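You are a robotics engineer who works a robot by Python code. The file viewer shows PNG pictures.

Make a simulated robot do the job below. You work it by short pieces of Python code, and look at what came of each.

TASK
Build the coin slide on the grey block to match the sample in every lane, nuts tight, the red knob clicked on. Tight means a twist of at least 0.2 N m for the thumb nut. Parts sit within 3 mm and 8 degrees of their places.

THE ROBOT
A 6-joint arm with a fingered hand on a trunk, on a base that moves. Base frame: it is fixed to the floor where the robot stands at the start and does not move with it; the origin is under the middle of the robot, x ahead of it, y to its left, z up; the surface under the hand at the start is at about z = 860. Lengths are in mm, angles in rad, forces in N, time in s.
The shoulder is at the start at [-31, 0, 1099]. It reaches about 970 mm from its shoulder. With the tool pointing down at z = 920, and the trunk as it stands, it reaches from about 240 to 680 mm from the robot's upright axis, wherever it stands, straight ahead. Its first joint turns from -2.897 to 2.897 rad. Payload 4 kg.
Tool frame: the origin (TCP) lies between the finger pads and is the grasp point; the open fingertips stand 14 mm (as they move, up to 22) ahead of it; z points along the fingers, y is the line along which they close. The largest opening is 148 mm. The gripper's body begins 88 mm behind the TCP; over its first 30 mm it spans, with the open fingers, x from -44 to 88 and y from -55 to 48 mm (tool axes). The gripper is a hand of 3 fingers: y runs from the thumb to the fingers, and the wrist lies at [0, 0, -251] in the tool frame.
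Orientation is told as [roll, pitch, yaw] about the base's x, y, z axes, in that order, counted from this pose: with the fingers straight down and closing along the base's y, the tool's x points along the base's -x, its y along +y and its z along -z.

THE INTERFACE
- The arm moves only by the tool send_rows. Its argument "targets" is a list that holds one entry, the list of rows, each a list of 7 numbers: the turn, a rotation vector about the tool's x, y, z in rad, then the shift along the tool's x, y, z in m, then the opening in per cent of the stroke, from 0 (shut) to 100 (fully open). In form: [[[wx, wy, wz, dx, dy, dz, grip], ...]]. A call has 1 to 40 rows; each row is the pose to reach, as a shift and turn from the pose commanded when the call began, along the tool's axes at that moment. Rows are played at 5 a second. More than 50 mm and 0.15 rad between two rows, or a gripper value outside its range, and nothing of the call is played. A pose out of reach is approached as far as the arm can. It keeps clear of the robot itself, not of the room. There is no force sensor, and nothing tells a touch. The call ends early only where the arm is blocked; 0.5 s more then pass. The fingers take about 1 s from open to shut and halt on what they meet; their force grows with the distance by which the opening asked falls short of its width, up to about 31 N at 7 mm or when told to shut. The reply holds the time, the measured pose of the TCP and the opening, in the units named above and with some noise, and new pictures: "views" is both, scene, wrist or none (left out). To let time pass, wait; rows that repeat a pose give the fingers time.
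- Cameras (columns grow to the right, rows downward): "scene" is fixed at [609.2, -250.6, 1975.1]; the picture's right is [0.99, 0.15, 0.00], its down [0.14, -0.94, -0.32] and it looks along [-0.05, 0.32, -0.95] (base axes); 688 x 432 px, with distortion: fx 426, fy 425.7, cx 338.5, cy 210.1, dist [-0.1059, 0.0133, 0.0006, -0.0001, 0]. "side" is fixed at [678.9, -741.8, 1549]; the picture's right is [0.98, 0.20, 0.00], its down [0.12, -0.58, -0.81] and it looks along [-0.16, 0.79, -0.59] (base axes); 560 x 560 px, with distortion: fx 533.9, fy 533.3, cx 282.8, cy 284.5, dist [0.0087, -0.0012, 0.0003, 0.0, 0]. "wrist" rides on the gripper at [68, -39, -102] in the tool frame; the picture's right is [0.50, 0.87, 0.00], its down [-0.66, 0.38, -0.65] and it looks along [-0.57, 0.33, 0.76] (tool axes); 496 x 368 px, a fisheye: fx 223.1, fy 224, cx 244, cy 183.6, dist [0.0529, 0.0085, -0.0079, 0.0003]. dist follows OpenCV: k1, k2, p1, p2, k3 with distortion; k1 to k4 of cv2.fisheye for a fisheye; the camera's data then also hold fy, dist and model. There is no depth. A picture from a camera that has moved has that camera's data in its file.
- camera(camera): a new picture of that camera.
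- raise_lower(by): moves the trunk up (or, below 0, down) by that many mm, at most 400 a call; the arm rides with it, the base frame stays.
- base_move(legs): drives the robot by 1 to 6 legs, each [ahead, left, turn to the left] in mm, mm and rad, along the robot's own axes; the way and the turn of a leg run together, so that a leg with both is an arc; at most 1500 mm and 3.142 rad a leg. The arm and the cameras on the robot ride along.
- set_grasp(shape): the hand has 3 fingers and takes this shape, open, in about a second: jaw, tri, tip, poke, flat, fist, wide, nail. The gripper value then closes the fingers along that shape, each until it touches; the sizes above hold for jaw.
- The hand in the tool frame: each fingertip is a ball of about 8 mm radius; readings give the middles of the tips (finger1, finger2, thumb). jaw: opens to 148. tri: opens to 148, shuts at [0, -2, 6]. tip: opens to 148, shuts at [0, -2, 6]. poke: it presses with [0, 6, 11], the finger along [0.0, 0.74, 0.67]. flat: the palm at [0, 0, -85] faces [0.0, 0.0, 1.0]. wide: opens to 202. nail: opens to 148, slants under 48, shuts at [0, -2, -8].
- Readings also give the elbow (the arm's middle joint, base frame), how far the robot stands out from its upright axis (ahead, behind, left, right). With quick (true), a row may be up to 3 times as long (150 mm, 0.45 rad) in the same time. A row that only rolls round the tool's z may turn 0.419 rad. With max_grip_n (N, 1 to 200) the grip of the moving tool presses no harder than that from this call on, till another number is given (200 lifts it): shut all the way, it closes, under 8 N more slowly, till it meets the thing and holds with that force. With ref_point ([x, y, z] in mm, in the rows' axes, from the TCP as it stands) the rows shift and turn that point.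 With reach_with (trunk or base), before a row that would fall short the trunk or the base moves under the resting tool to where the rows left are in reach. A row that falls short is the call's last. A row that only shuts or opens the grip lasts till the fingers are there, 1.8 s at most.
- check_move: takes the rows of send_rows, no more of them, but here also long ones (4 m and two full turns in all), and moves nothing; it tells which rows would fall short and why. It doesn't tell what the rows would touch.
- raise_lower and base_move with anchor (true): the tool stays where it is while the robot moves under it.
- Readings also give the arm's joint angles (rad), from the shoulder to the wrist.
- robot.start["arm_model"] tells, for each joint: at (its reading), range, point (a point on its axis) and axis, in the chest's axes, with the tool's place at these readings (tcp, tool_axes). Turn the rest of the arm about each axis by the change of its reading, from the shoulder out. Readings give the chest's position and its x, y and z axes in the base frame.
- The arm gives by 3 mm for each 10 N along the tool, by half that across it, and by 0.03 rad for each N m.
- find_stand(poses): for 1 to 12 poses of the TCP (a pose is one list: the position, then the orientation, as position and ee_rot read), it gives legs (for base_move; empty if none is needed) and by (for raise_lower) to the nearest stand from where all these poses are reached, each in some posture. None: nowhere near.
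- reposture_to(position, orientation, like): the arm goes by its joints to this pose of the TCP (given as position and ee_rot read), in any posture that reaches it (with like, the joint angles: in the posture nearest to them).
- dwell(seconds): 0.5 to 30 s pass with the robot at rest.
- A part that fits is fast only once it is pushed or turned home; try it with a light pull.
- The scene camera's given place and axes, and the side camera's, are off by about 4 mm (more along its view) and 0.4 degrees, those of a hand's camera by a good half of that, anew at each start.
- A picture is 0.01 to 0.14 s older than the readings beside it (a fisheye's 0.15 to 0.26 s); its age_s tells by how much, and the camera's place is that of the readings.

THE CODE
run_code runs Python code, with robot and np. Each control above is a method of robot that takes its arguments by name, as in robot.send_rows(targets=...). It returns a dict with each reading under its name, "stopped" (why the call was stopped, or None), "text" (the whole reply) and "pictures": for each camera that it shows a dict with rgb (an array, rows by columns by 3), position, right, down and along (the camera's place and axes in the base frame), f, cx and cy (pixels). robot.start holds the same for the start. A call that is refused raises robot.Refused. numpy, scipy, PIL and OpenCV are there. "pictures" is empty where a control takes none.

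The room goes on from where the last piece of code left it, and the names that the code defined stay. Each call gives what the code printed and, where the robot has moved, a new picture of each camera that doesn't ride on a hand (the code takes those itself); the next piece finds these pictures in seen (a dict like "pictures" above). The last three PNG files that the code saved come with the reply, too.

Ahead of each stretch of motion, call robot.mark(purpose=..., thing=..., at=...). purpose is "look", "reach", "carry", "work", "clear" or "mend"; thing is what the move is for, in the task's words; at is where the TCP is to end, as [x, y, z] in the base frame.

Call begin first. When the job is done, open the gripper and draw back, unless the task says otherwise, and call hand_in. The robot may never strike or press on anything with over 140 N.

Request:
begin()

```text
The code runs in /workdir/runs/start0.
clock: 0.0
position: [305.4, -278.4, 1134.0]
ee_rot: [0.0, -0.001, 0.001]
gripper_width: 148.1
shape: jaw
fingertips: [[71.3, 41.1, 6.3], [-70.6, 40.8, 6.2], [-0.2, -81.4, 5.5]]
joint angles: [0.77, 0.047, 0.0, 1.745, 0.113, 1.241, -2.37]
elbow: [64.3, -38.4, 1459.9]
trunk travel left (down, up): [-251.0, 66.0]
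robot x, y, heading: [3.2, 2.1, 0.002]
stands out: [388.0, 292.0, 349.0, 370.0]
chest position: [-59.5, 0.7, 1103.8]
chest axes: [[0.9882, 0.0, -0.1534], [0.0, 1.0, 0.0], [0.1534, 0.0, 0.9882]]
at 0 s; pictures: scene, side
```

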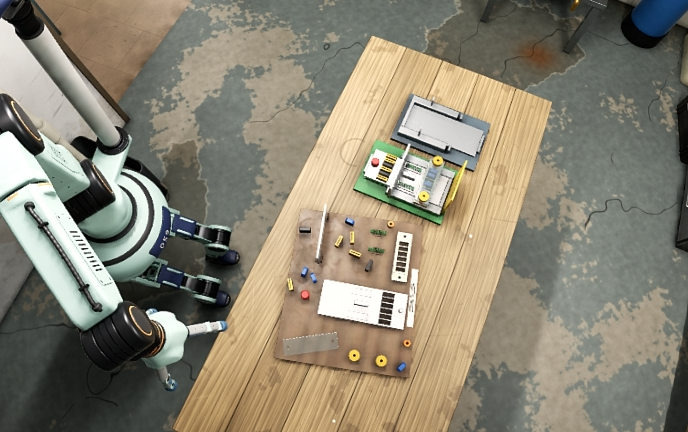

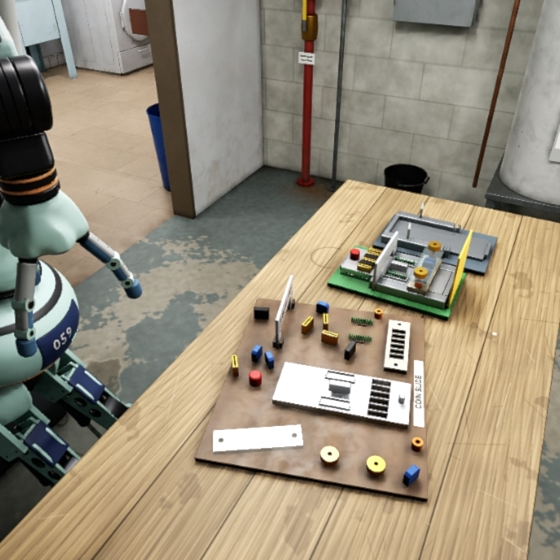

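```python
import numpy as np, cv2
from PIL import Image
print(robot.start.keys())
print(robot.start['text'])
print(robot.start['arm_model'])
P=robot.start['pictures']
for k,v in P.items():
    print(k,{a:(b if a!='rgb' else b.shape) for a,b in v.items()})
def crop(img,x0,y0,x1,y1,s,name):
    im=Image.fromarray(img[y0:y1,x0:x1]).resize(((x1-x0)*s,(y1-y0)*s),Image.BICUBIC); im.save(name)
crop(P['scene']['rgb'],340,80,510,240,6,'a.png')
crop(P['scene']['rgb'],265,195,435,390,6,'b.png')
crop(P['side']['rgb'],320,190,510,330,6,'c.png')
```

```text
dict_keys(['stopped', 'text', 'clock', 'position', 'ee_rot', 'gripper_width', 'shape', 'fingertips', 'joint angles', 'elbow', 'trunk travel left (down, up)', 'robot x, y, heading', 'stands out', 'chest position', 'chest axes', 'pictures', 'arm_model'])
clock: 0.0
position: [305.4, -278.4, 1134.0]
ee_rot: [0.0, -0.001, 0.001]
gripper_width: 148.1
shape: jaw
fingertips: [[71.3, 41.1, 6.3], [-70.6, 40.8, 6.2], [-0.2, -81.4, 5.5]]
joint angles: [0.77, 0.047, 0.0, 1.745, 0.113, 1.241, -2.37]
elbow: [64.3, -38.4, 1459.9]
trunk travel left (down, up): [-251.0, 66.0]
robot x, y, heading: [3.2, 2.1, 0.002]
stands out: [388.0, 292.0, 349.0, 370.0]
chest position: [-59.5, 0.7, 1103.8]
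chest axes: [[0.9882, 0.0, -0.1534], [0.0, 1.0, 0.0], [0.1534, 0.0, 0.9882]]
{'at': [0.76899, 0.04677, 0.0, 1.74515, 0.11327, 1.24023, -2.37086], 'range': [[-2.86234, 2.86234], [-1.46608, 2.05949], [0.0, 0.0], [0.03491, 2.56563], [-2.86234, 2.86234], [-2.00713, 2.00713], [-3.00197, 3.00197]], 'point': [[30.0, 0.0, -167.5], [30.0, 0.0, 0.0], [33.8, -3.7, 112.2], [69.9, -38.6, 372.2], [153.4, -119.4, 385.0], [318.2, -278.9, 333.4], [329.0, -278.9, 264.3]], 'axis': [[0.0, 0.0, -1.0], [0.6954, 0.7186, 0.0], [0.0, 0.0, 0.0], [0.6954, 0.7186, 0.0], [0.7011, -0.6784, -0.2195], [0.7087, 0.6968, 0.1103], [0.1537, 0.0, -0.9881]], 'slides': [False, False, False, False, False, False, False], 'tcp': [356.7, -278.9, 85.7], 'tool_axes': [[-0.9881, -0.0001, -0.1537], [-0.0001, 1.0, 0.0], [0.1537, 0.0, -0.9881]]}
scene {'position': array([ 609.2, -250.6, 1975.1]), 'right': array([0.989 , 0.1477, 0.    ]), 'down': array([ 0.1399, -0.9368, -0.3208]), 'along': array([-0.0474,  0.3173, -0.9472]), 'f': 426.0, 'cx': 338.5, 'cy': 210.1, 'fy': 425.7, 'dist': array([-1.059e-01,  1.330e-02,  6.000e-04, -1.000e-04,  0.000e+00]), 'model': 'radial', 'age_s': 0.123, 'rgb': (432, 688, 3)}
wrist {'position': array([ 238.7, -317.8, 1235. ]), 'right': array([-5.021e-01,  8.649e-01, -8.000e-04]), 'down': array([0.6534, 0.3799, 0.6548]), 'along': array([ 0.5666,  0.3283, -0.7558]), 'f': 223.1, 'cx': 244.0, 'cy': 183.6, 'fy': 224.0, 'dist': array([ 0.0529,  0.0085, -0.0079,  0.0003]), 'model': 'fisheye', 'age_s': 0.206, 'rgb': (368, 496, 3)}
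side {'position': array([ 678.9, -741.8, 1549. ]), 'right': array([0.9798, 0.1999, 0.    ]), 'down': array([ 0.1176, -0.5767, -0.8084]), 'along': array([-0.1616,  0.7921, -0.5886]), 'f': 533.9, 'cx': 282.8, 'cy': 284.5, 'fy': 533.3, 'dist': array([ 0.0087, -0.0012,  0.0003,  0.    ,  0.    ]), 'model': 'radial', 'age_s': 0.096, 'rgb': (560, 560, 3)}
at 0 s; pictures: a.png, b.png, c.png
```

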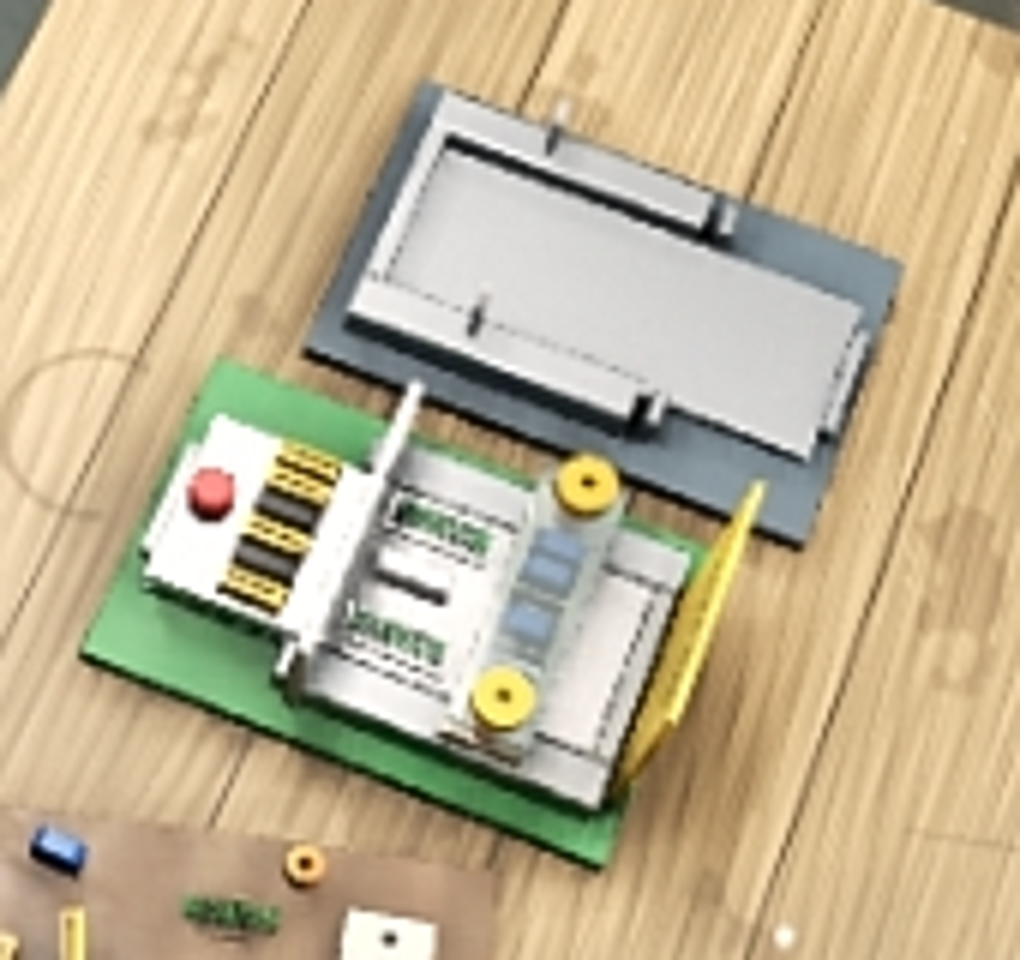

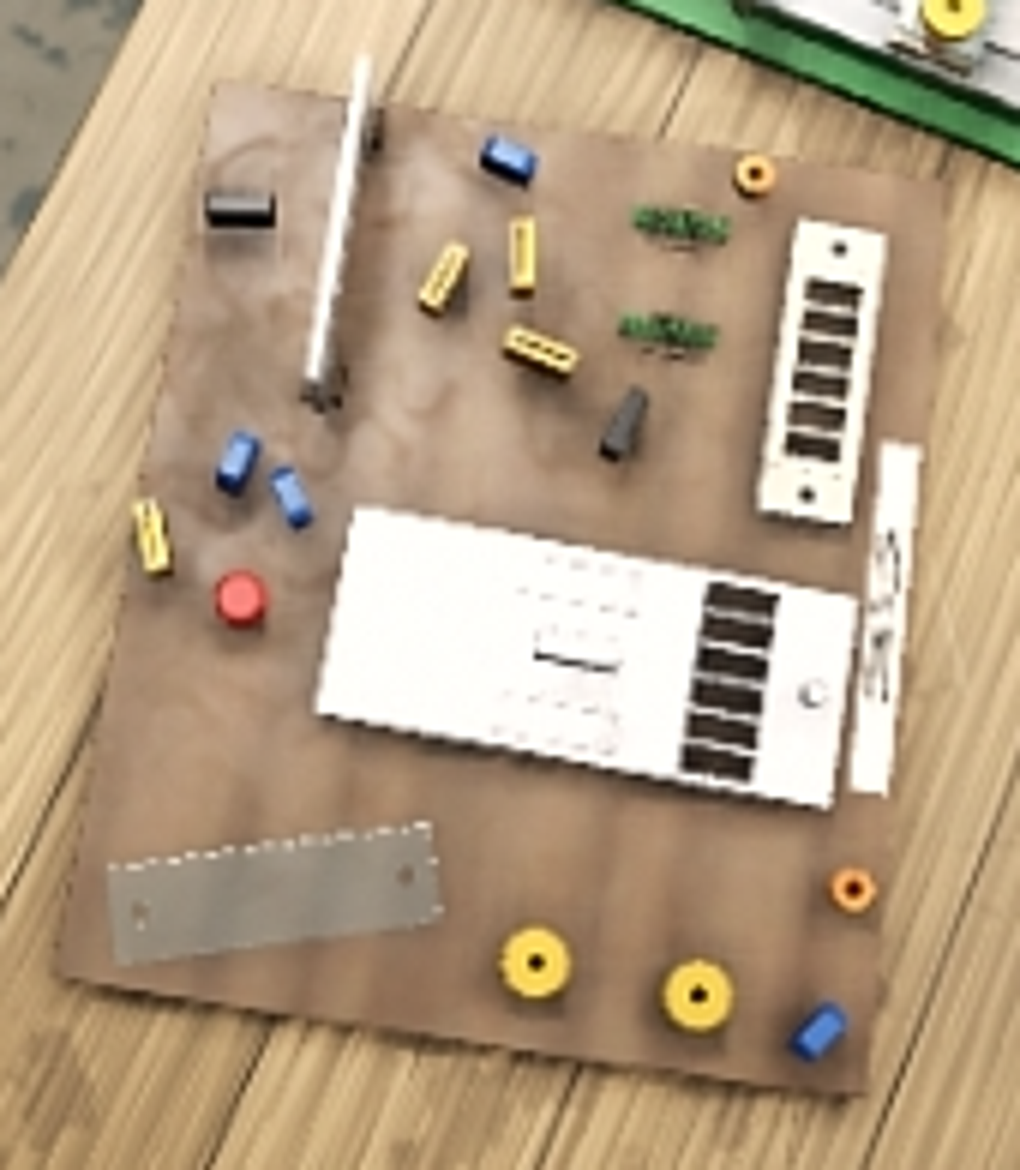

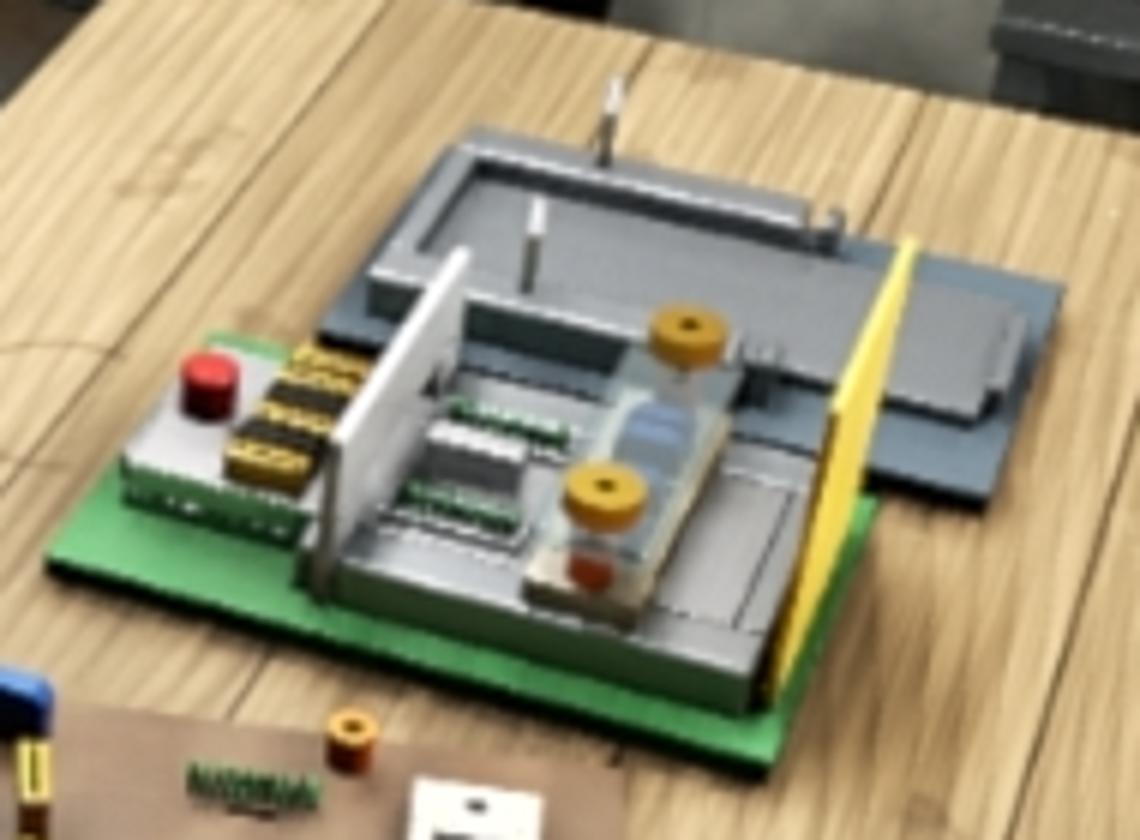

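```python
def avg(cam,n=8):
    ims=[];
    for i in range(n):
        r=robot.camera(camera=cam); p=r['pictures'][cam]; ims.append(p['rgb'].astype(np.float32))
    q=dict(p); q['rgb']=np.clip(np.mean(ims,0),0,255).astype(np.uint8); q['ims']=ims
    return q
import time
t=time.time()
S0=avg('scene',10); D0=avg('side',10); W0=avg('wrist',4)
print(time.time()-t, np.std(S0['ims'],0).mean(), np.std(D0['ims'],0).mean(), np.std(W0['ims'],0).mean())
print(robot.camera(camera='scene')['text'])
def crop(img,x0,y0,x1,y1,s,name,gamma=1.0):
    a=img[y0:y1,x0:x1]
    if gamma!=1: a=(255*(a/255.)**gamma).astype(np.uint8)
    im=Image.fromarray(a).resize((int((x1-x0)*s),int((y1-y0)*s)),Image.LANCZOS); im.save(name)
crop(D0['rgb'],190,270,440,505,5,'a.png')
crop(W0['rgb'],0,0,496,368,2.5,'b.png')
crop(S0['rgb'],350,130,475,230,10,'c.png')
```

```text
15.749563217163086 0.7086949 0.6994645 2.7200828
taken
at 0 s; pictures: a.png, b.png, c.png
```

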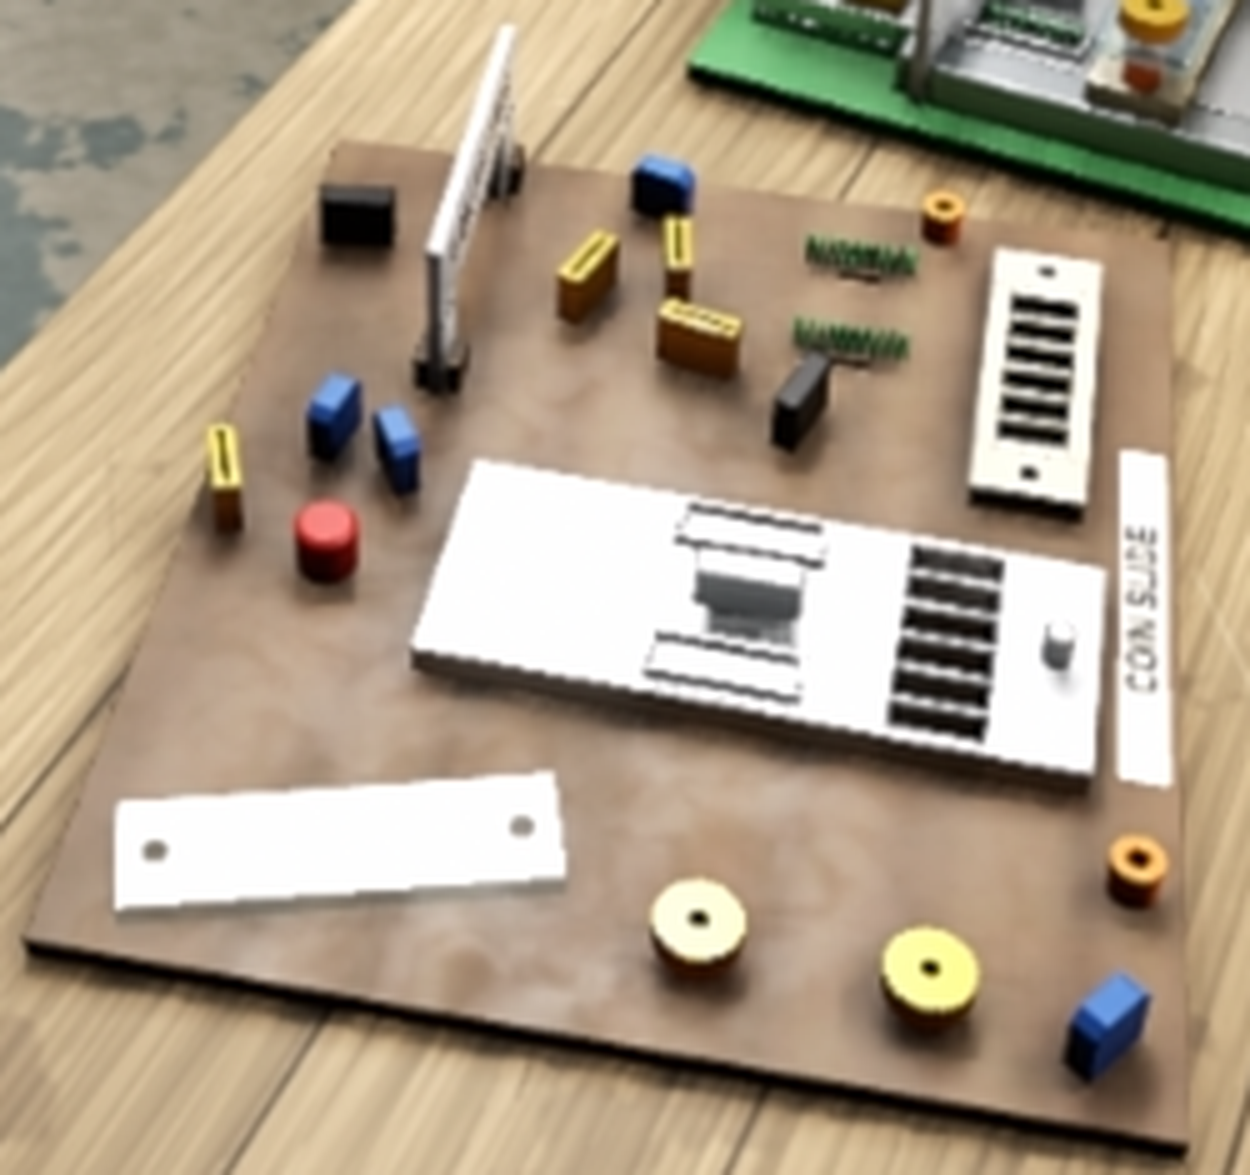

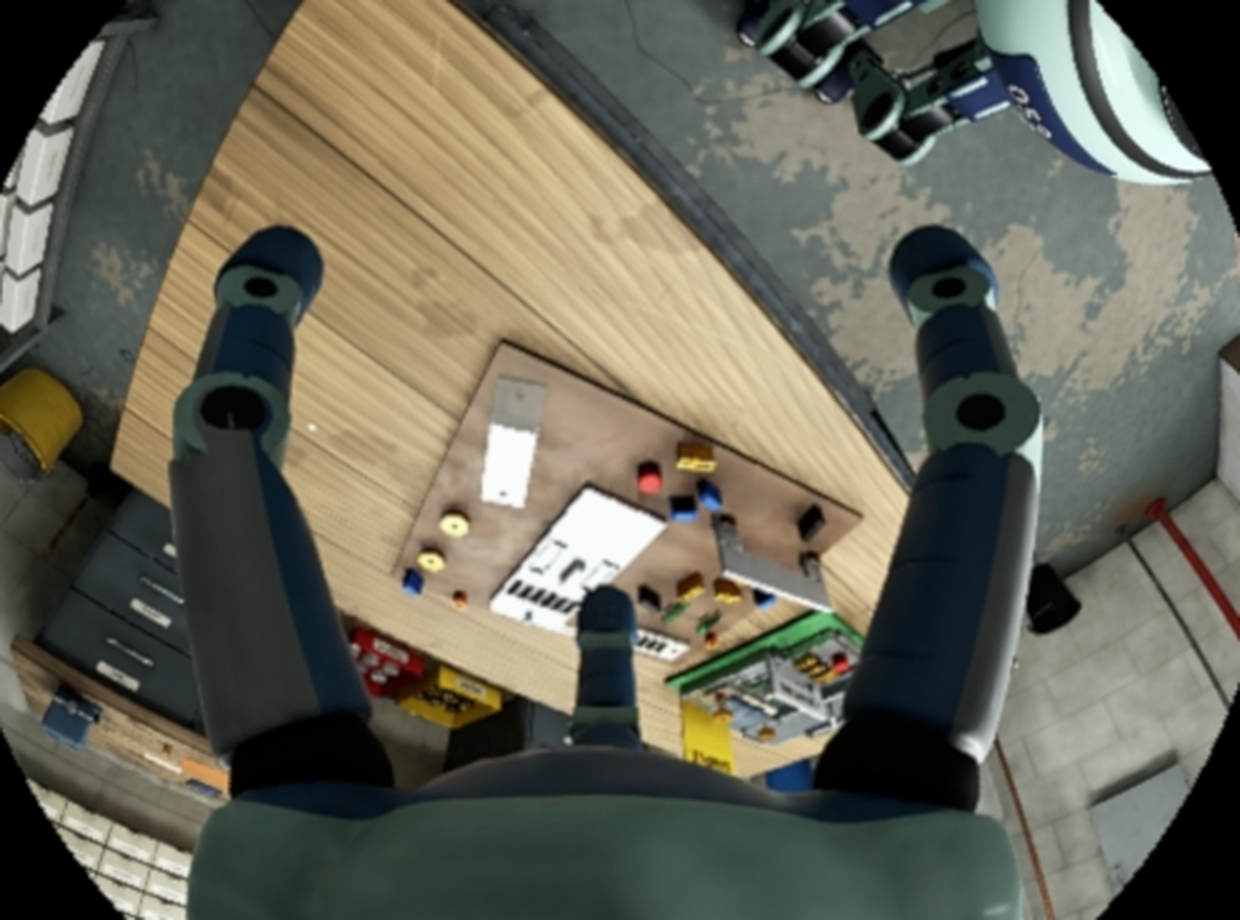

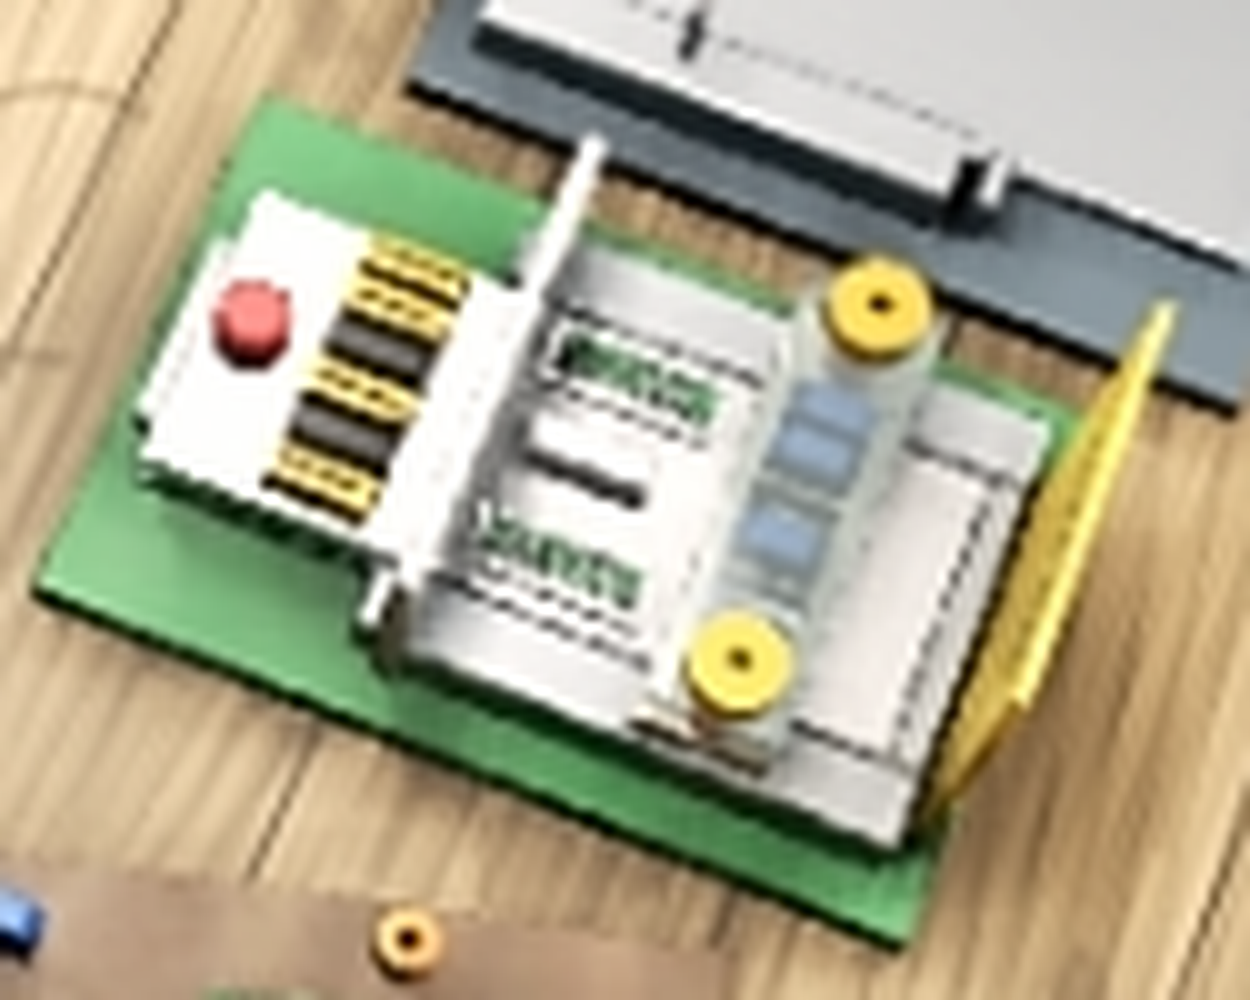

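```python
from scipy.spatial.transform import Rotation as Rot
from scipy.optimize import least_squares
np.set_printoptions(precision=2,suppress=True,linewidth=160)
def camR(p): 
    R=np.array([p['right'],p['down'],p['along']],float)
    u,s,vt=np.linalg.svd(R); return u@vt
def proj(p,X):
    X=np.asarray(X,float); sh=X.shape[:-1]; X=X.reshape(-1,3)
    c=(X-p['position'])@camR(p).T
    d=p['dist']
    if p['model']=='fisheye':
        r=np.hypot(c[:,0],c[:,1]); th=np.arctan2(r,c[:,2]); t2=th*th
        td=th*(1+d[0]*t2+d[1]*t2**2+d[2]*t2**3+d[3]*t2**4); k=td/np.maximum(r,1e-9)
        x=c[:,0]*k; y=c[:,1]*k
    else:
        a=c[:,0]/c[:,2]; b=c[:,1]/c[:,2]; r2=a*a+b*b
        k=1+d[0]*r2+d[1]*r2**2+d[4]*r2**3
        x=a*k+2*d[2]*a*b+d[3]*(r2+2*a*a); y=b*k+d[2]*(r2+2*b*b)+2*d[3]*a*b
    return np.stack([x*p['f']+p['cx'],y*p['fy']+p['cy']],-1).reshape(sh+(2,))
def ray(p,uv):
    uv=np.asarray(uv,float); sh=uv.shape[:-1]; uv=uv.reshape(-1,2)
    x=(uv[:,0]-p['cx'])/p['f']; y=(uv[:,1]-p['cy'])/p['fy']; d=p['dist']
    if p['model']=='fisheye':
        td=np.hypot(x,y); th=td.copy()
        for i in range(20):
            t2=th*th; th=td/(1+d[0]*t2+d[1]*t2**2+d[2]*t2**3+d[3]*t2**4)
        s=np.sin(th)/np.maximum(td,1e-9); c=np.stack([x*s,y*s,np.cos(th)],-1)
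    else:
        a=x.copy(); b=y.copy()
        for i in range(20):
            r2=a*a+b*b; k=1+d[0]*r2+d[1]*r2**2+d[4]*r2**3
            a,b=(x-2*d[2]*a*b-d[3]*(r2+2*a*a))/k,(y-d[2]*(r2+2*b*b)-2*d[3]*a*b)/k
        c=np.stack([a,b,np.ones_like(a)],-1); c/=np.linalg.norm(c,axis=1)[:,None]
    return (c@camR(p)).reshape(sh+(3,))
def onz(p,uv,z):
    r=ray(p,uv); return p['position']+r*((z-p['position'][2])/r[...,2])[...,None]
def tri(obs):
    A=np.zeros((3,3)); b=np.zeros(3)
    for p,uv in obs:
        r=ray(p,uv); M=np.eye(3)-np.outer(r,r); A+=M; b+=M@p['position']
    X=np.linalg.solve(A,b)
    return X,[np.round(proj(p,X)-uv,1).tolist() for p,uv in obs]
def uc(x0,y0,s,u,v): return np.array([x0+(u+.5)/s-.5,y0+(v+.5)/s-.5])
sb=lambda u,v:uc(265,195,6,u,v); sa=lambda u,v:uc(340,80,6,u,v); da=lambda u,v:uc(190,270,5,u,v); dc=lambda u,v:uc(320,190,6,u,v)
F={'nut1':(sb(536,962),da(698,918)),'nut2':(sb(698,994),da(930,967)),'sp1':(sb(853,888),da(1138,858)),'sp2':(sb(755,173),da(943,205)),
'knob':(sb(240,597),da(326,522)),'rackh1':(sb(806,494),da(1029,472)),'rackh2':(sb(839,247),da(1047,271)),
'covh1':(sb(139,913),da(154,850)),'covh2':(sb(405,875),da(522,826)),'slideA':(sb(357,508),da(477,462)),'slideB':(sb(318,711),da(413,648)),'slideC':(sb(831,806),da(1093,772)),'slideD':(sb(857,598),da(1105,570)),
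'matA':(sb(57,975),da(27,940)),'matB':(sb(865,1095),da(1187,1141)),'matD':(sb(215,87),da(335,143)),
'face1':(sb(314,372),da(436,250)),'face2':(sb(363,58),da(508,28)),
'Snut1':(sa(504,695),dc(605,485)),'Snut2':(sa(588,482),dc(689,324)),'Sknob':(sa(211,490),dc(210,369)),
'stud1':(sa(485,297),dc(538,200)),'stud2':(sa(565,103),dc(618,80)),'stud1b':(sa(475,333),dc(528,290)),'stud2b':(sa(551,152),dc(604,165)),
'gplate1':(sa(803,542),dc(992,496)),'gplate2':(sa(903,265),dc(1063,287)),'gplate3':(sa(305,350),dc(318,330)),
'green1':(sa(81,652),dc(47,555)),'green2':(sa(605,863),dc(772,762)),'blkfront':(sa(810,457),dc(980,415)),'blkback':(sa(347,311),dc(367,275)),'yel1':(sa(673,718),dc(838,408)),'yel2':(sa(761,482),dc(910,241))}
T0={}
for k,(a,b) in F.items():
    X,e=tri([(S0,a),(D0,b)]); T0[k]=X; print(k,X,e)
```

```text
nut1 [ 647.65 -250.37  887.66] [[0.2, 0.0], [-0.3, -0.0]]
nut2 [ 714.96 -253.44  887.45] [[0.3, 0.0], [-0.5, -0.0]]
sp1 [ 773.32 -202.85  887.71] [[0.4, 0.1], [-0.7, -0.0]]
sp2 [698.13  96.11 890.64] [[0.3, 0.0], [-0.4, -0.0]]
knob [ 503.83 -122.36  893.95] [[0.1, -0.0], [-0.2, -0.0]]
rackh1 [736.29 -42.51 886.3 ] [[0.4, 0.0], [-0.6, -0.0]]
rackh2 [739.35  68.96 886.29] [[0.4, 0.0], [-0.6, -0.0]]
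covh1 [ 483.34 -255.64  883.15] [[0.0, -0.0], [-0.0, -0.0]]
covh2 [ 589.91 -223.81  881.91] [[0.3, -0.0], [-0.5, -0.0]]
slideA [546.47 -76.56 886.59] [[0.2, -0.0], [-0.4, -0.0]]
slideB [ 543.16 -163.41  885.09] [[0.0, -0.0], [-0.1, -0.0]]
slideC [ 760.47 -171.07  885.79] [[0.2, 0.0], [-0.3, -0.0]]
slideD [762.81 -83.55 885.37] [[0.4, 0.0], [-0.6, -0.0]]
matA [ 452.52 -285.66  871.17] [[-0.1, 0.0], [0.2, 0.0]]
matB [ 789.32 -283.81  871.28] [[0.3, 0.0], [-0.5, -0.0]]
matD [451.02 104.86 876.78] [[-0.0, 0.0], [0.0, 0.0]]
face1 [523.13 -32.83 943.82] [[0.1, -0.0], [-0.2, -0.0]]
face2 [522.09 105.33 944.59] [[0.3, -0.0], [-0.4, -0.0]]
Snut1 [770.42 165.   949.9 ] [[0.4, 0.0], [-0.6, 0.0]]
Snut2 [799.43 271.02 951.57] [[0.5, 0.0], [-0.6, 0.0]]
Sknob [634.39 256.32 920.97] [[0.4, 0.0], [-0.5, -0.0]]
stud1 [746.82 360.11 946.45] [[0.4, 0.0], [-0.5, 0.0]]
stud2 [777.46 473.71 942.7 ] [[0.5, 0.0], [-0.6, 0.0]]
stud1b [749.01 365.09 904.02] [[0.3, 0.0], [-0.4, 0.0]]
stud2b [777.96 470.38 905.4 ] [[0.3, 0.0], [-0.4, 0.0]]
gplate1 [918.35 292.58 879.2 ] [[1.0, 0.1], [-1.3, 0.0]]
gplate2 [961.82 451.36 879.95] [[0.6, 0.0], [-0.7, 0.0]]
gplate3 [671.03 355.91 881.73] [[0.2, 0.0], [-0.3, 0.0]]
green1 [586.03 185.18 880.64] [[0.4, 0.0], [-0.6, -0.0]]
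green2 [834.06 119.83 878.72] [[0.5, 0.1], [-0.7, 0.0]]
blkfront [916.67 332.99 888.49] [[0.7, 0.1], [-0.9, 0.0]]
blkback [687.48 369.06 901.17] [[0.2, 0.0], [-0.3, 0.0]]
yel1 [ 832.96  144.53 1001.41] [[0.7, 0.1], [-1.0, 0.0]]
yel2 [ 863.92  257.65 1000.47] [[0.5, 0.0], [-0.7, 0.0]]
at 0 s; pictures: none, as the robot has not moved
```

```python
def ortho(p,x0,x1,y0,y1,z,s,name=None,grid=50,frame=None,gamma=1):
    # top view: x right, y up ; frame=(origin xy, yaw)
    xs=np.arange(x0,x1,1/s); ys=np.arange(y1,y0,-1/s)
    X,Y=np.meshgrid(xs,ys)
    if frame is not None:
        (ox,oy),a=frame; X,Y=ox+X*np.cos(a)-Y*np.sin(a),oy+X*np.sin(a)+Y*np.cos(a)
    uv=proj(p,np.stack([X,Y,np.full_like(X,z)],-1)).astype(np.float32)
    im=cv2.remap(p['rgb'],uv[...,0],uv[...,1],cv2.INTER_CUBIC)
    if gamma!=1: im=(255*(im/255.)**gamma).astype(np.uint8)
    if grid:
        ov=im.copy()
        for gx in np.arange(np.ceil(x0/grid)*grid,x1,grid):
            u=int(round((gx-x0)*s)); cv2.line(ov,(u,0),(u,im.shape[0]),(0,255,255),1)
        for gy in np.arange(np.ceil(y0/grid)*grid,y1,grid):
            v=int(round((y1-gy)*s)); cv2.line(ov,(0,v),(im.shape[1],v),(0,255,255),1)
        im=cv2.addWeighted(ov,.35,im,.65,0)
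        for gx in np.arange(np.ceil(x0/grid)*grid,x1,grid):
            u=int(round((gx-x0)*s)); cv2.putText(im,'%d'%gx,(u+2,12),0,.4,(255,0,255),1)
        for gy in np.arange(np.ceil(y0/grid)*grid,y1,grid):
            v=int(round((y1-gy)*s)); cv2.putText(im,'%d'%gy,(2,v-2),0,.4,(255,0,255),1)
    if name: Image.fromarray(im).save(name)
    return im
ortho(S0,-200,1300,-600,900,868,0.7,'a.png',100)
for uv in [(372,36),(551,101),(174,431),(450,431),(260,255)]: print(onz(S0,np.array(uv,float),868))
print(tri([(S0,(372,36)),(D0,(345,180))]))
poses=[[500,-250,900,0,0,0],[790,-270,900,0,0,0],[470,70,900,0,0,0],[900,360,910,0,0,0],[780,475,950,0,0,0]]
print(robot.find_stand(poses=poses)['text'])
```

```text
[573.23 729.2  868.  ]
[1157.08  574.66  868.  ]
[ 242.64 -498.59  868.  ]
[ 902.34 -395.65  868.  ]
[365.85 -35.42 868.  ]
(array([570.2 , 728.97, 867.73]), [[-0.9, -0.0], [1.0, -0.0]])
legs: None
by: None
at 0 s; pictures: scene, side, a.png
```

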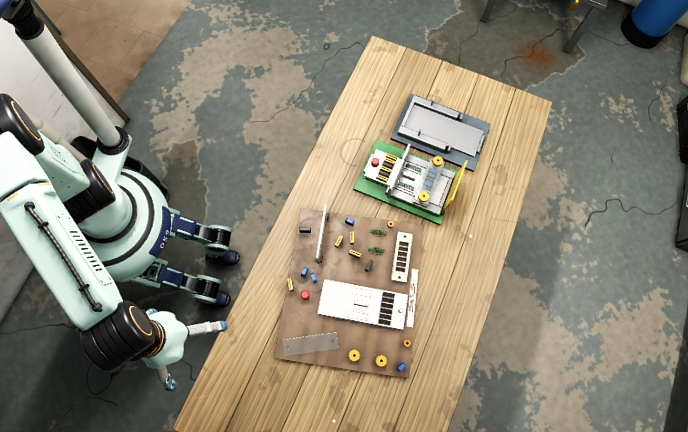

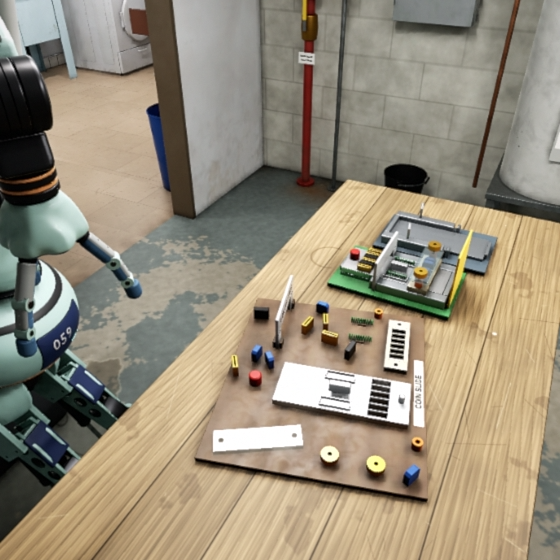

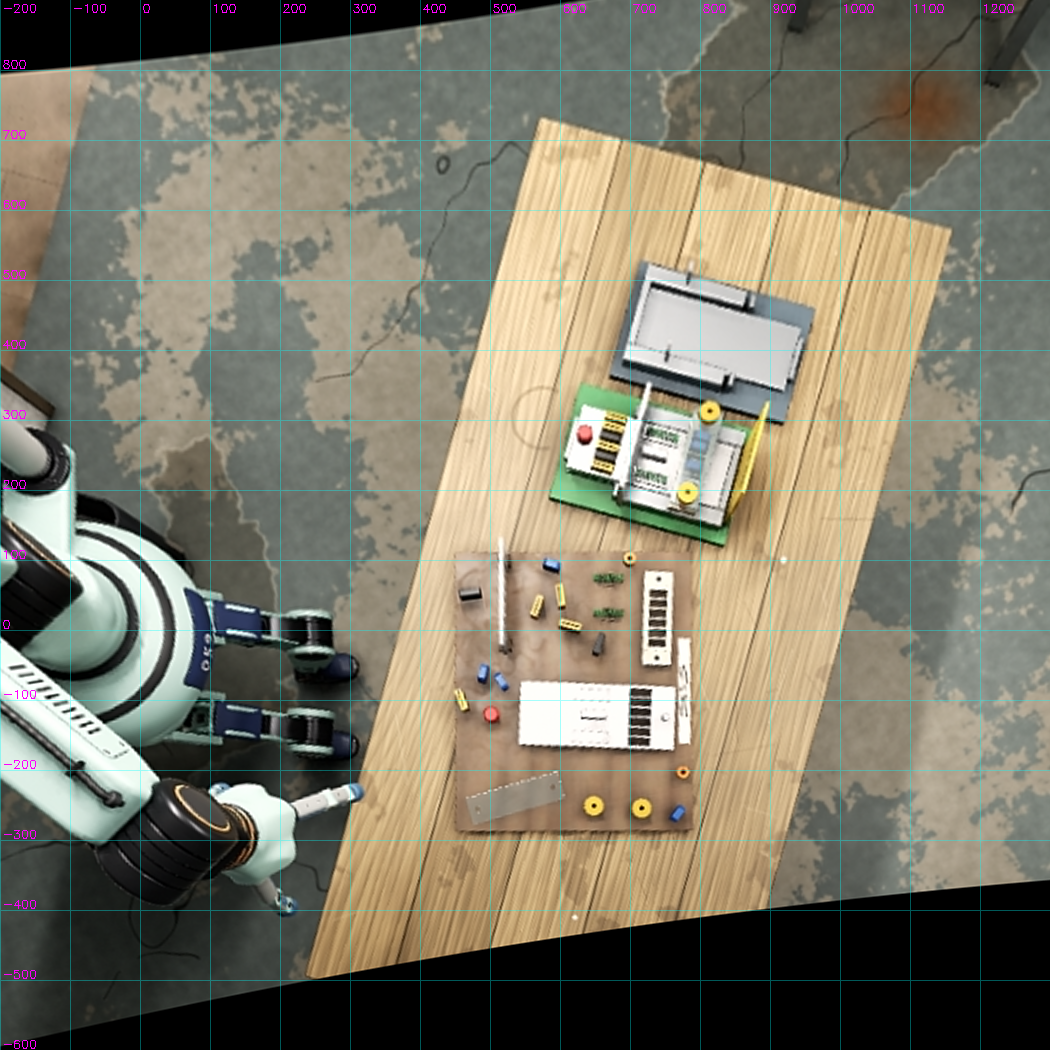

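```python
def fs(poses):
    r=robot.find_stand(poses=[list(map(float,p))+([0,0,0] if len(p)==3 else []) for p in poses]); return r['text'].replace('\n',' ')
print(fs([[900,380,930]]))
print(fs([[900,380,930],[780,475,950]]))
print(fs([[900,380,930],[780,475,950],[460,-100,890]]))
print(fs([[900,380,930],[780,475,950],[460,-100,890],[650,-125,890]]))
print(fs([[900,380,930],[780,475,950],[460,-100,890],[740,10,890],[650,-125,890],[536,-240,880]]))
print(fs([[780,475,950],[650,-250,890]]))
print(fs([[780,475,950],[715,-253,890]]))
print(fs([[780,475,950],[770,-262,890]]))
print(fs([[770,-262,890]]))
print(fs([[1000,0,900]]))
print(fs([[1100,0,900]]))
crop(D0['rgb'],0,150,280,560,3,'a.png',0.7)
crop(W0['rgb'],160,0,496,240,3,'b.png',0.6)
```

```text
legs: [[1125.0, 900.0, 0.0]] by: 0.0
legs: [[1125.0, 900.0, 0.0]] by: 0.0
legs: None by: None
legs: None by: None
legs: None by: None
legs: None by: None
legs: None by: None
legs: None by: None
legs: [[1200.0, -450.0, 0.0]] by: 0.0
legs: [[1200.0, -450.0, 0.0], [0.0, 0.0, -0.262]] by: 0.0
legs: [[1200.0, -375.0, 0.0], [0.0, 0.0, 0.524]] by: 0.0
at 0 s; pictures: scene, side, a.png, b.png
```

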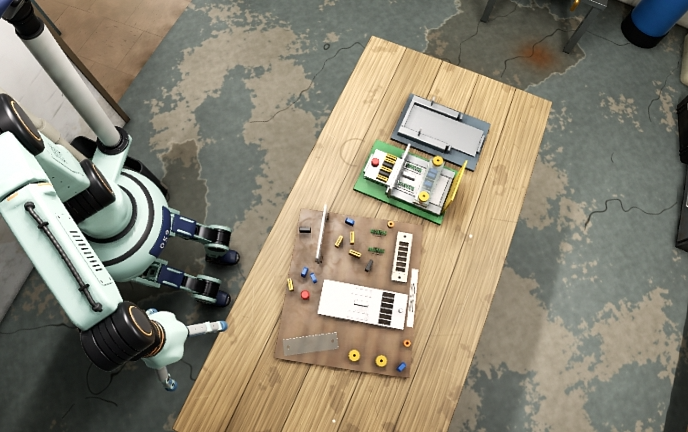

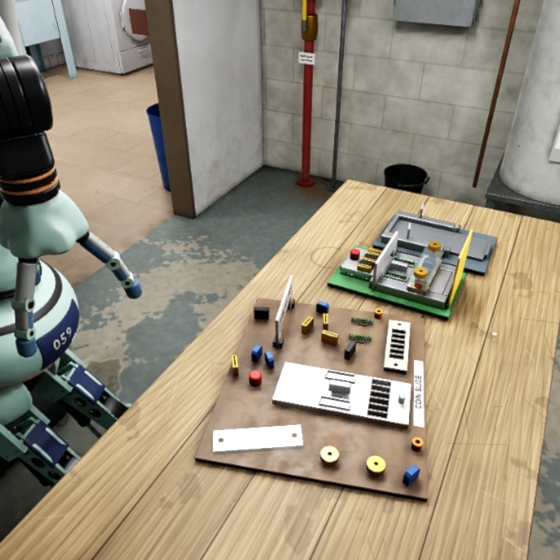

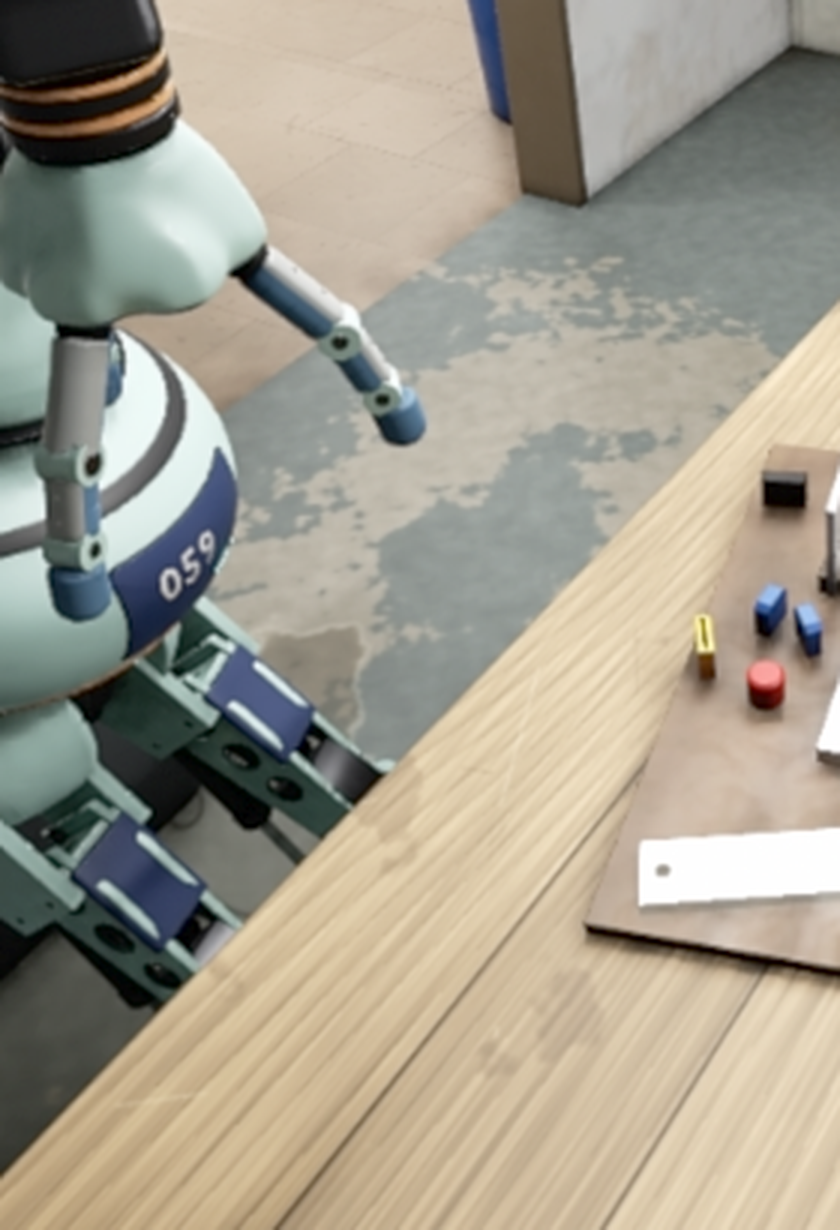

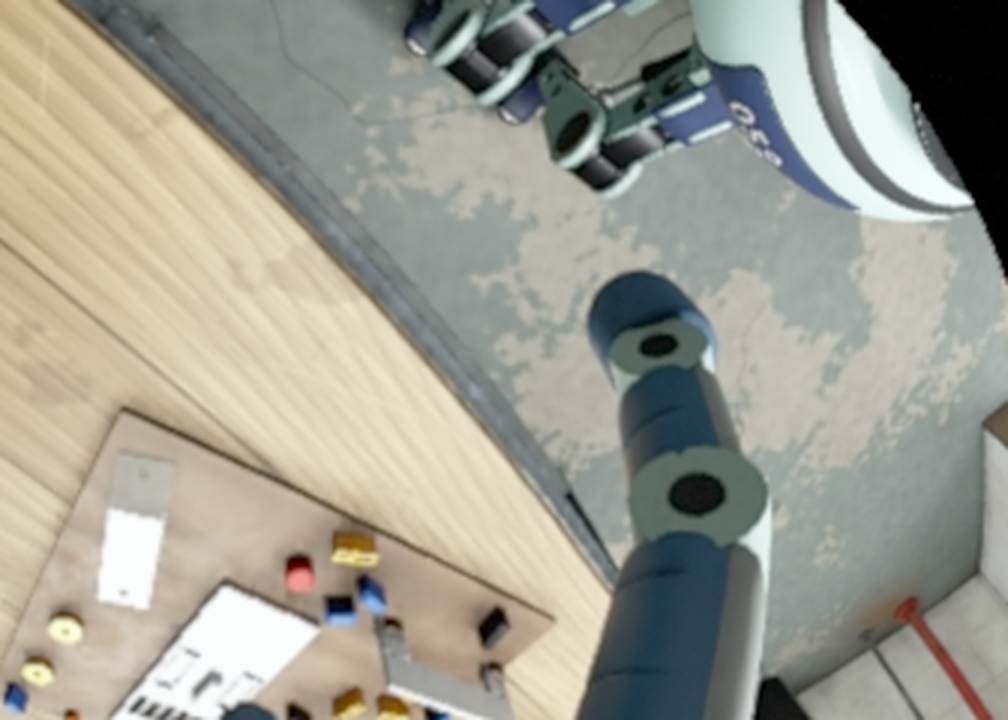

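```python
a=np.radians(-15.1); U=np.array([np.cos(a),np.sin(a)]); V=np.array([-np.sin(a),np.cos(a)])
def uvp(u,v,z): q=u*U+v*V; return [q[0],q[1],z]
for u in (600,650,680,700,720,740,760,780,800):
    print(u,fs([uvp(u,0,900)]),'|',fs([uvp(u,560,920)]))
for z in (0,40): print('toes',z,onz(S0,np.array([[239,257],[230,298.]]),z))
for z in (350,400,450,500): print('knee',z,onz(S0,np.array([[231,238],[220,286.]]),z))
wb=lambda u,v:uc(160,0,3,u,v)
print('kneeL',tri([(S0,(218,234)),(W0,wb(597,165))]))
print('toeL',tri([(S0,(236,257)),(W0,wb(510,112))]))
```

```text
600 legs: [[75.0, 0.0, 0.0]] by: 0.0 | legs: [[225.0, 525.0, 0.0]] by: 0.0
650 legs: [[75.0, 0.0, 0.0]] by: 0.0 | legs: [[225.0, 525.0, 0.0]] by: 0.0
680 legs: [[75.0, 0.0, 0.0]] by: 0.0 | legs: [[225.0, 525.0, 0.0]] by: 0.0
700 legs: [[75.0, 0.0, 0.0]] by: 0.0 | legs: [[225.0, 525.0, 0.0]] by: 0.0
720 legs: [[75.0, 0.0, 0.0]] by: 0.0 | legs: [[225.0, 525.0, 0.0]] by: 0.0
740 legs: [[1200.0, -450.0, 0.0]] by: 0.0 | legs: [[1125.0, 900.0, 0.0]] by: 0.0
760 legs: [[1200.0, -450.0, 0.0]] by: 0.0 | legs: [[1125.0, 900.0, 0.0]] by: 0.0
780 legs: [[1200.0, -450.0, 0.0]] by: 0.0 | legs: [[1125.0, 900.0, 0.0]] by: 0.0
800 legs: [[1200.0, -450.0, 0.0]] by: 0.0 | legs: [[1125.0, 900.0, 0.0]] by: 0.0
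toes 0 [[ 77.63 108.46   0.  ]
 [ 77.65 -87.62   0.  ]]
toes 40 [[ 88.4  101.19  40.  ]
 [ 88.42 -90.92  40.  ]]
knee 350 [[123.3  115.17 350.  ]
 [123.37 -77.84 350.  ]]
knee 400 [[138.25 103.92 400.  ]
 [138.31 -83.15 400.  ]]
knee 450 [[153.2   92.66 450.  ]
 [153.26 -88.47 450.  ]]
knee 500 [[168.15  81.41 500.  ]
 [168.21 -93.79 500.  ]]
kneeL (array([ 92.79, 106.39, 395.18]), [[2.1, 2.0], [2.8, -0.6]])
toeL (array([ 63.82, 105.31, -10.11]), [[0.5, 0.7], [0.7, -0.1]])
at 0 s; pictures: scene, side
```

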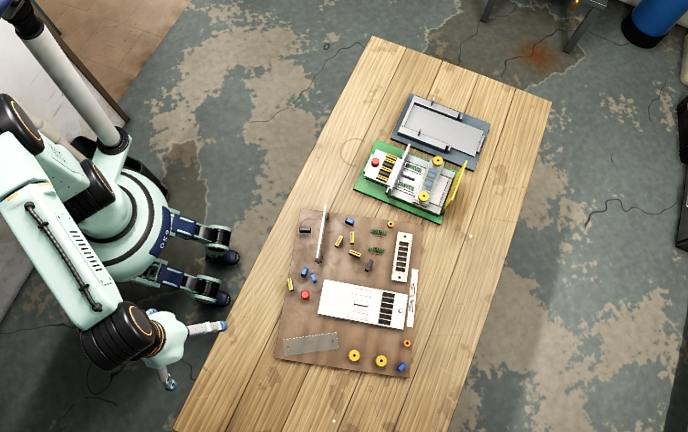

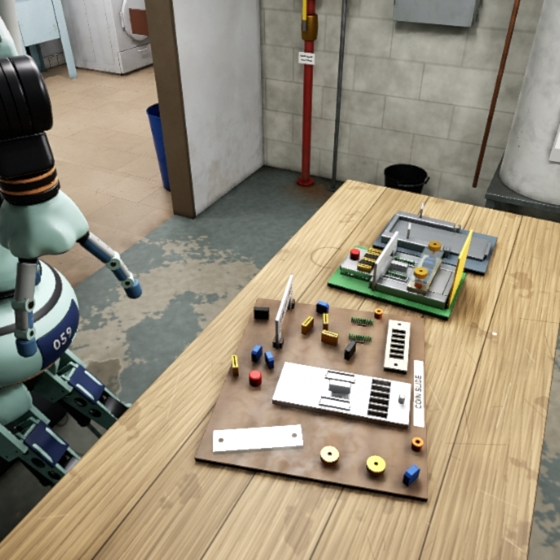

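```python
print('label',tri([(S0,(163,231)),(D0,(63,340))]))
print('label3',tri([(S0,(163,231)),(D0,(63,340)),(W0,wb(757,135))]))
def toUV(X): return np.array([X[...,:2]@U,X[...,:2]@V,X[...,2]]).T
for uv in [(135,30),(300,200),(450,365),(570,490),(610,560)]:
    print(uv,[toUV(onz(W0,wb(*uv),z)).round(0).tolist() for z in (0,200,400,600,780)])
for uv in [(100,40),(270,220),(430,390),(600,580)]:
    print('edge',uv,toUV(onz(W0,wb(*uv),866)).round(0))
# perspective view from wrist cam
def pview(p,target,up,fov,size,name=None,gamma=1,marks=None):
    a=np.asarray(target,float)-p['position']; a/=np.linalg.norm(a)
    r=np.cross(a,up); r/=np.linalg.norm(r); d=np.cross(a,r)
    w,h=size; f=w/2/np.tan(np.radians(fov)/2)
    x,y=np.meshgrid((np.arange(w)-w/2+.5)/f,(np.arange(h)-h/2+.5)/f)
    X=p['position']+100*(a+x[...,None]*r+y[...,None]*d)
    uv=proj(p,X).astype(np.float32)
    im=cv2.remap(p['rgb'],uv[...,0],uv[...,1],cv2.INTER_CUBIC)
    if gamma!=1: im=(255*(im/255.)**gamma).astype(np.uint8)
    q=dict(position=p['position'],right=r,down=d,along=a,f=f,fy=f,cx=w/2-.5,cy=h/2-.5,dist=np.zeros(5),model='radial',rgb=im)
    if name: Image.fromarray(im).save(name)
    return q
q=pview(W0,uvp(380,200,400),[V[0],V[1],0],100,(800,900),'a.png',0.55)
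```

```text
label (array([ 39.99,  10.17, 771.  ]), [[0.1, -0.0], [-0.1, -0.0]])
label3 (array([ 48.28,   4.87, 774.43]), [[1.7, 1.8], [1.8, 0.9], [4.5, -1.2]])
(135, 30) [[412.0, -420.0, 0.0], [396.0, -392.0, 200.0], [380.0, -363.0, 400.0], [364.0, -335.0, 600.0], [350.0, -309.0, 780.0]]
(300, 200) [[428.0, -11.0, 0.0], [410.0, -49.0, 200.0], [391.0, -87.0, 400.0], [372.0, -125.0, 600.0], [356.0, -159.0, 780.0]]
(450, 365) [[427.0, 441.0, 0.0], [409.0, 330.0, 200.0], [390.0, 219.0, 400.0], [372.0, 108.0, 600.0], [355.0, 8.0, 780.0]]
(570, 490) [[387.0, 912.0, 0.0], [375.0, 725.0, 200.0], [363.0, 537.0, 400.0], [351.0, 350.0, 600.0], [341.0, 181.0, 780.0]]
(610, 560) [[407.0, 1209.0, 0.0], [392.0, 974.0, 200.0], [377.0, 738.0, 400.0], [362.0, 503.0, 600.0], [348.0, 291.0, 780.0]]
edge (100, 40) [ 358. -307.  866.]
edge (270, 220) [ 367. -178.  866.]
edge (430, 390) [367. -35. 866.]
edge (600, 580) [358. 204. 866.]
at 0 s; pictures: a.png
```

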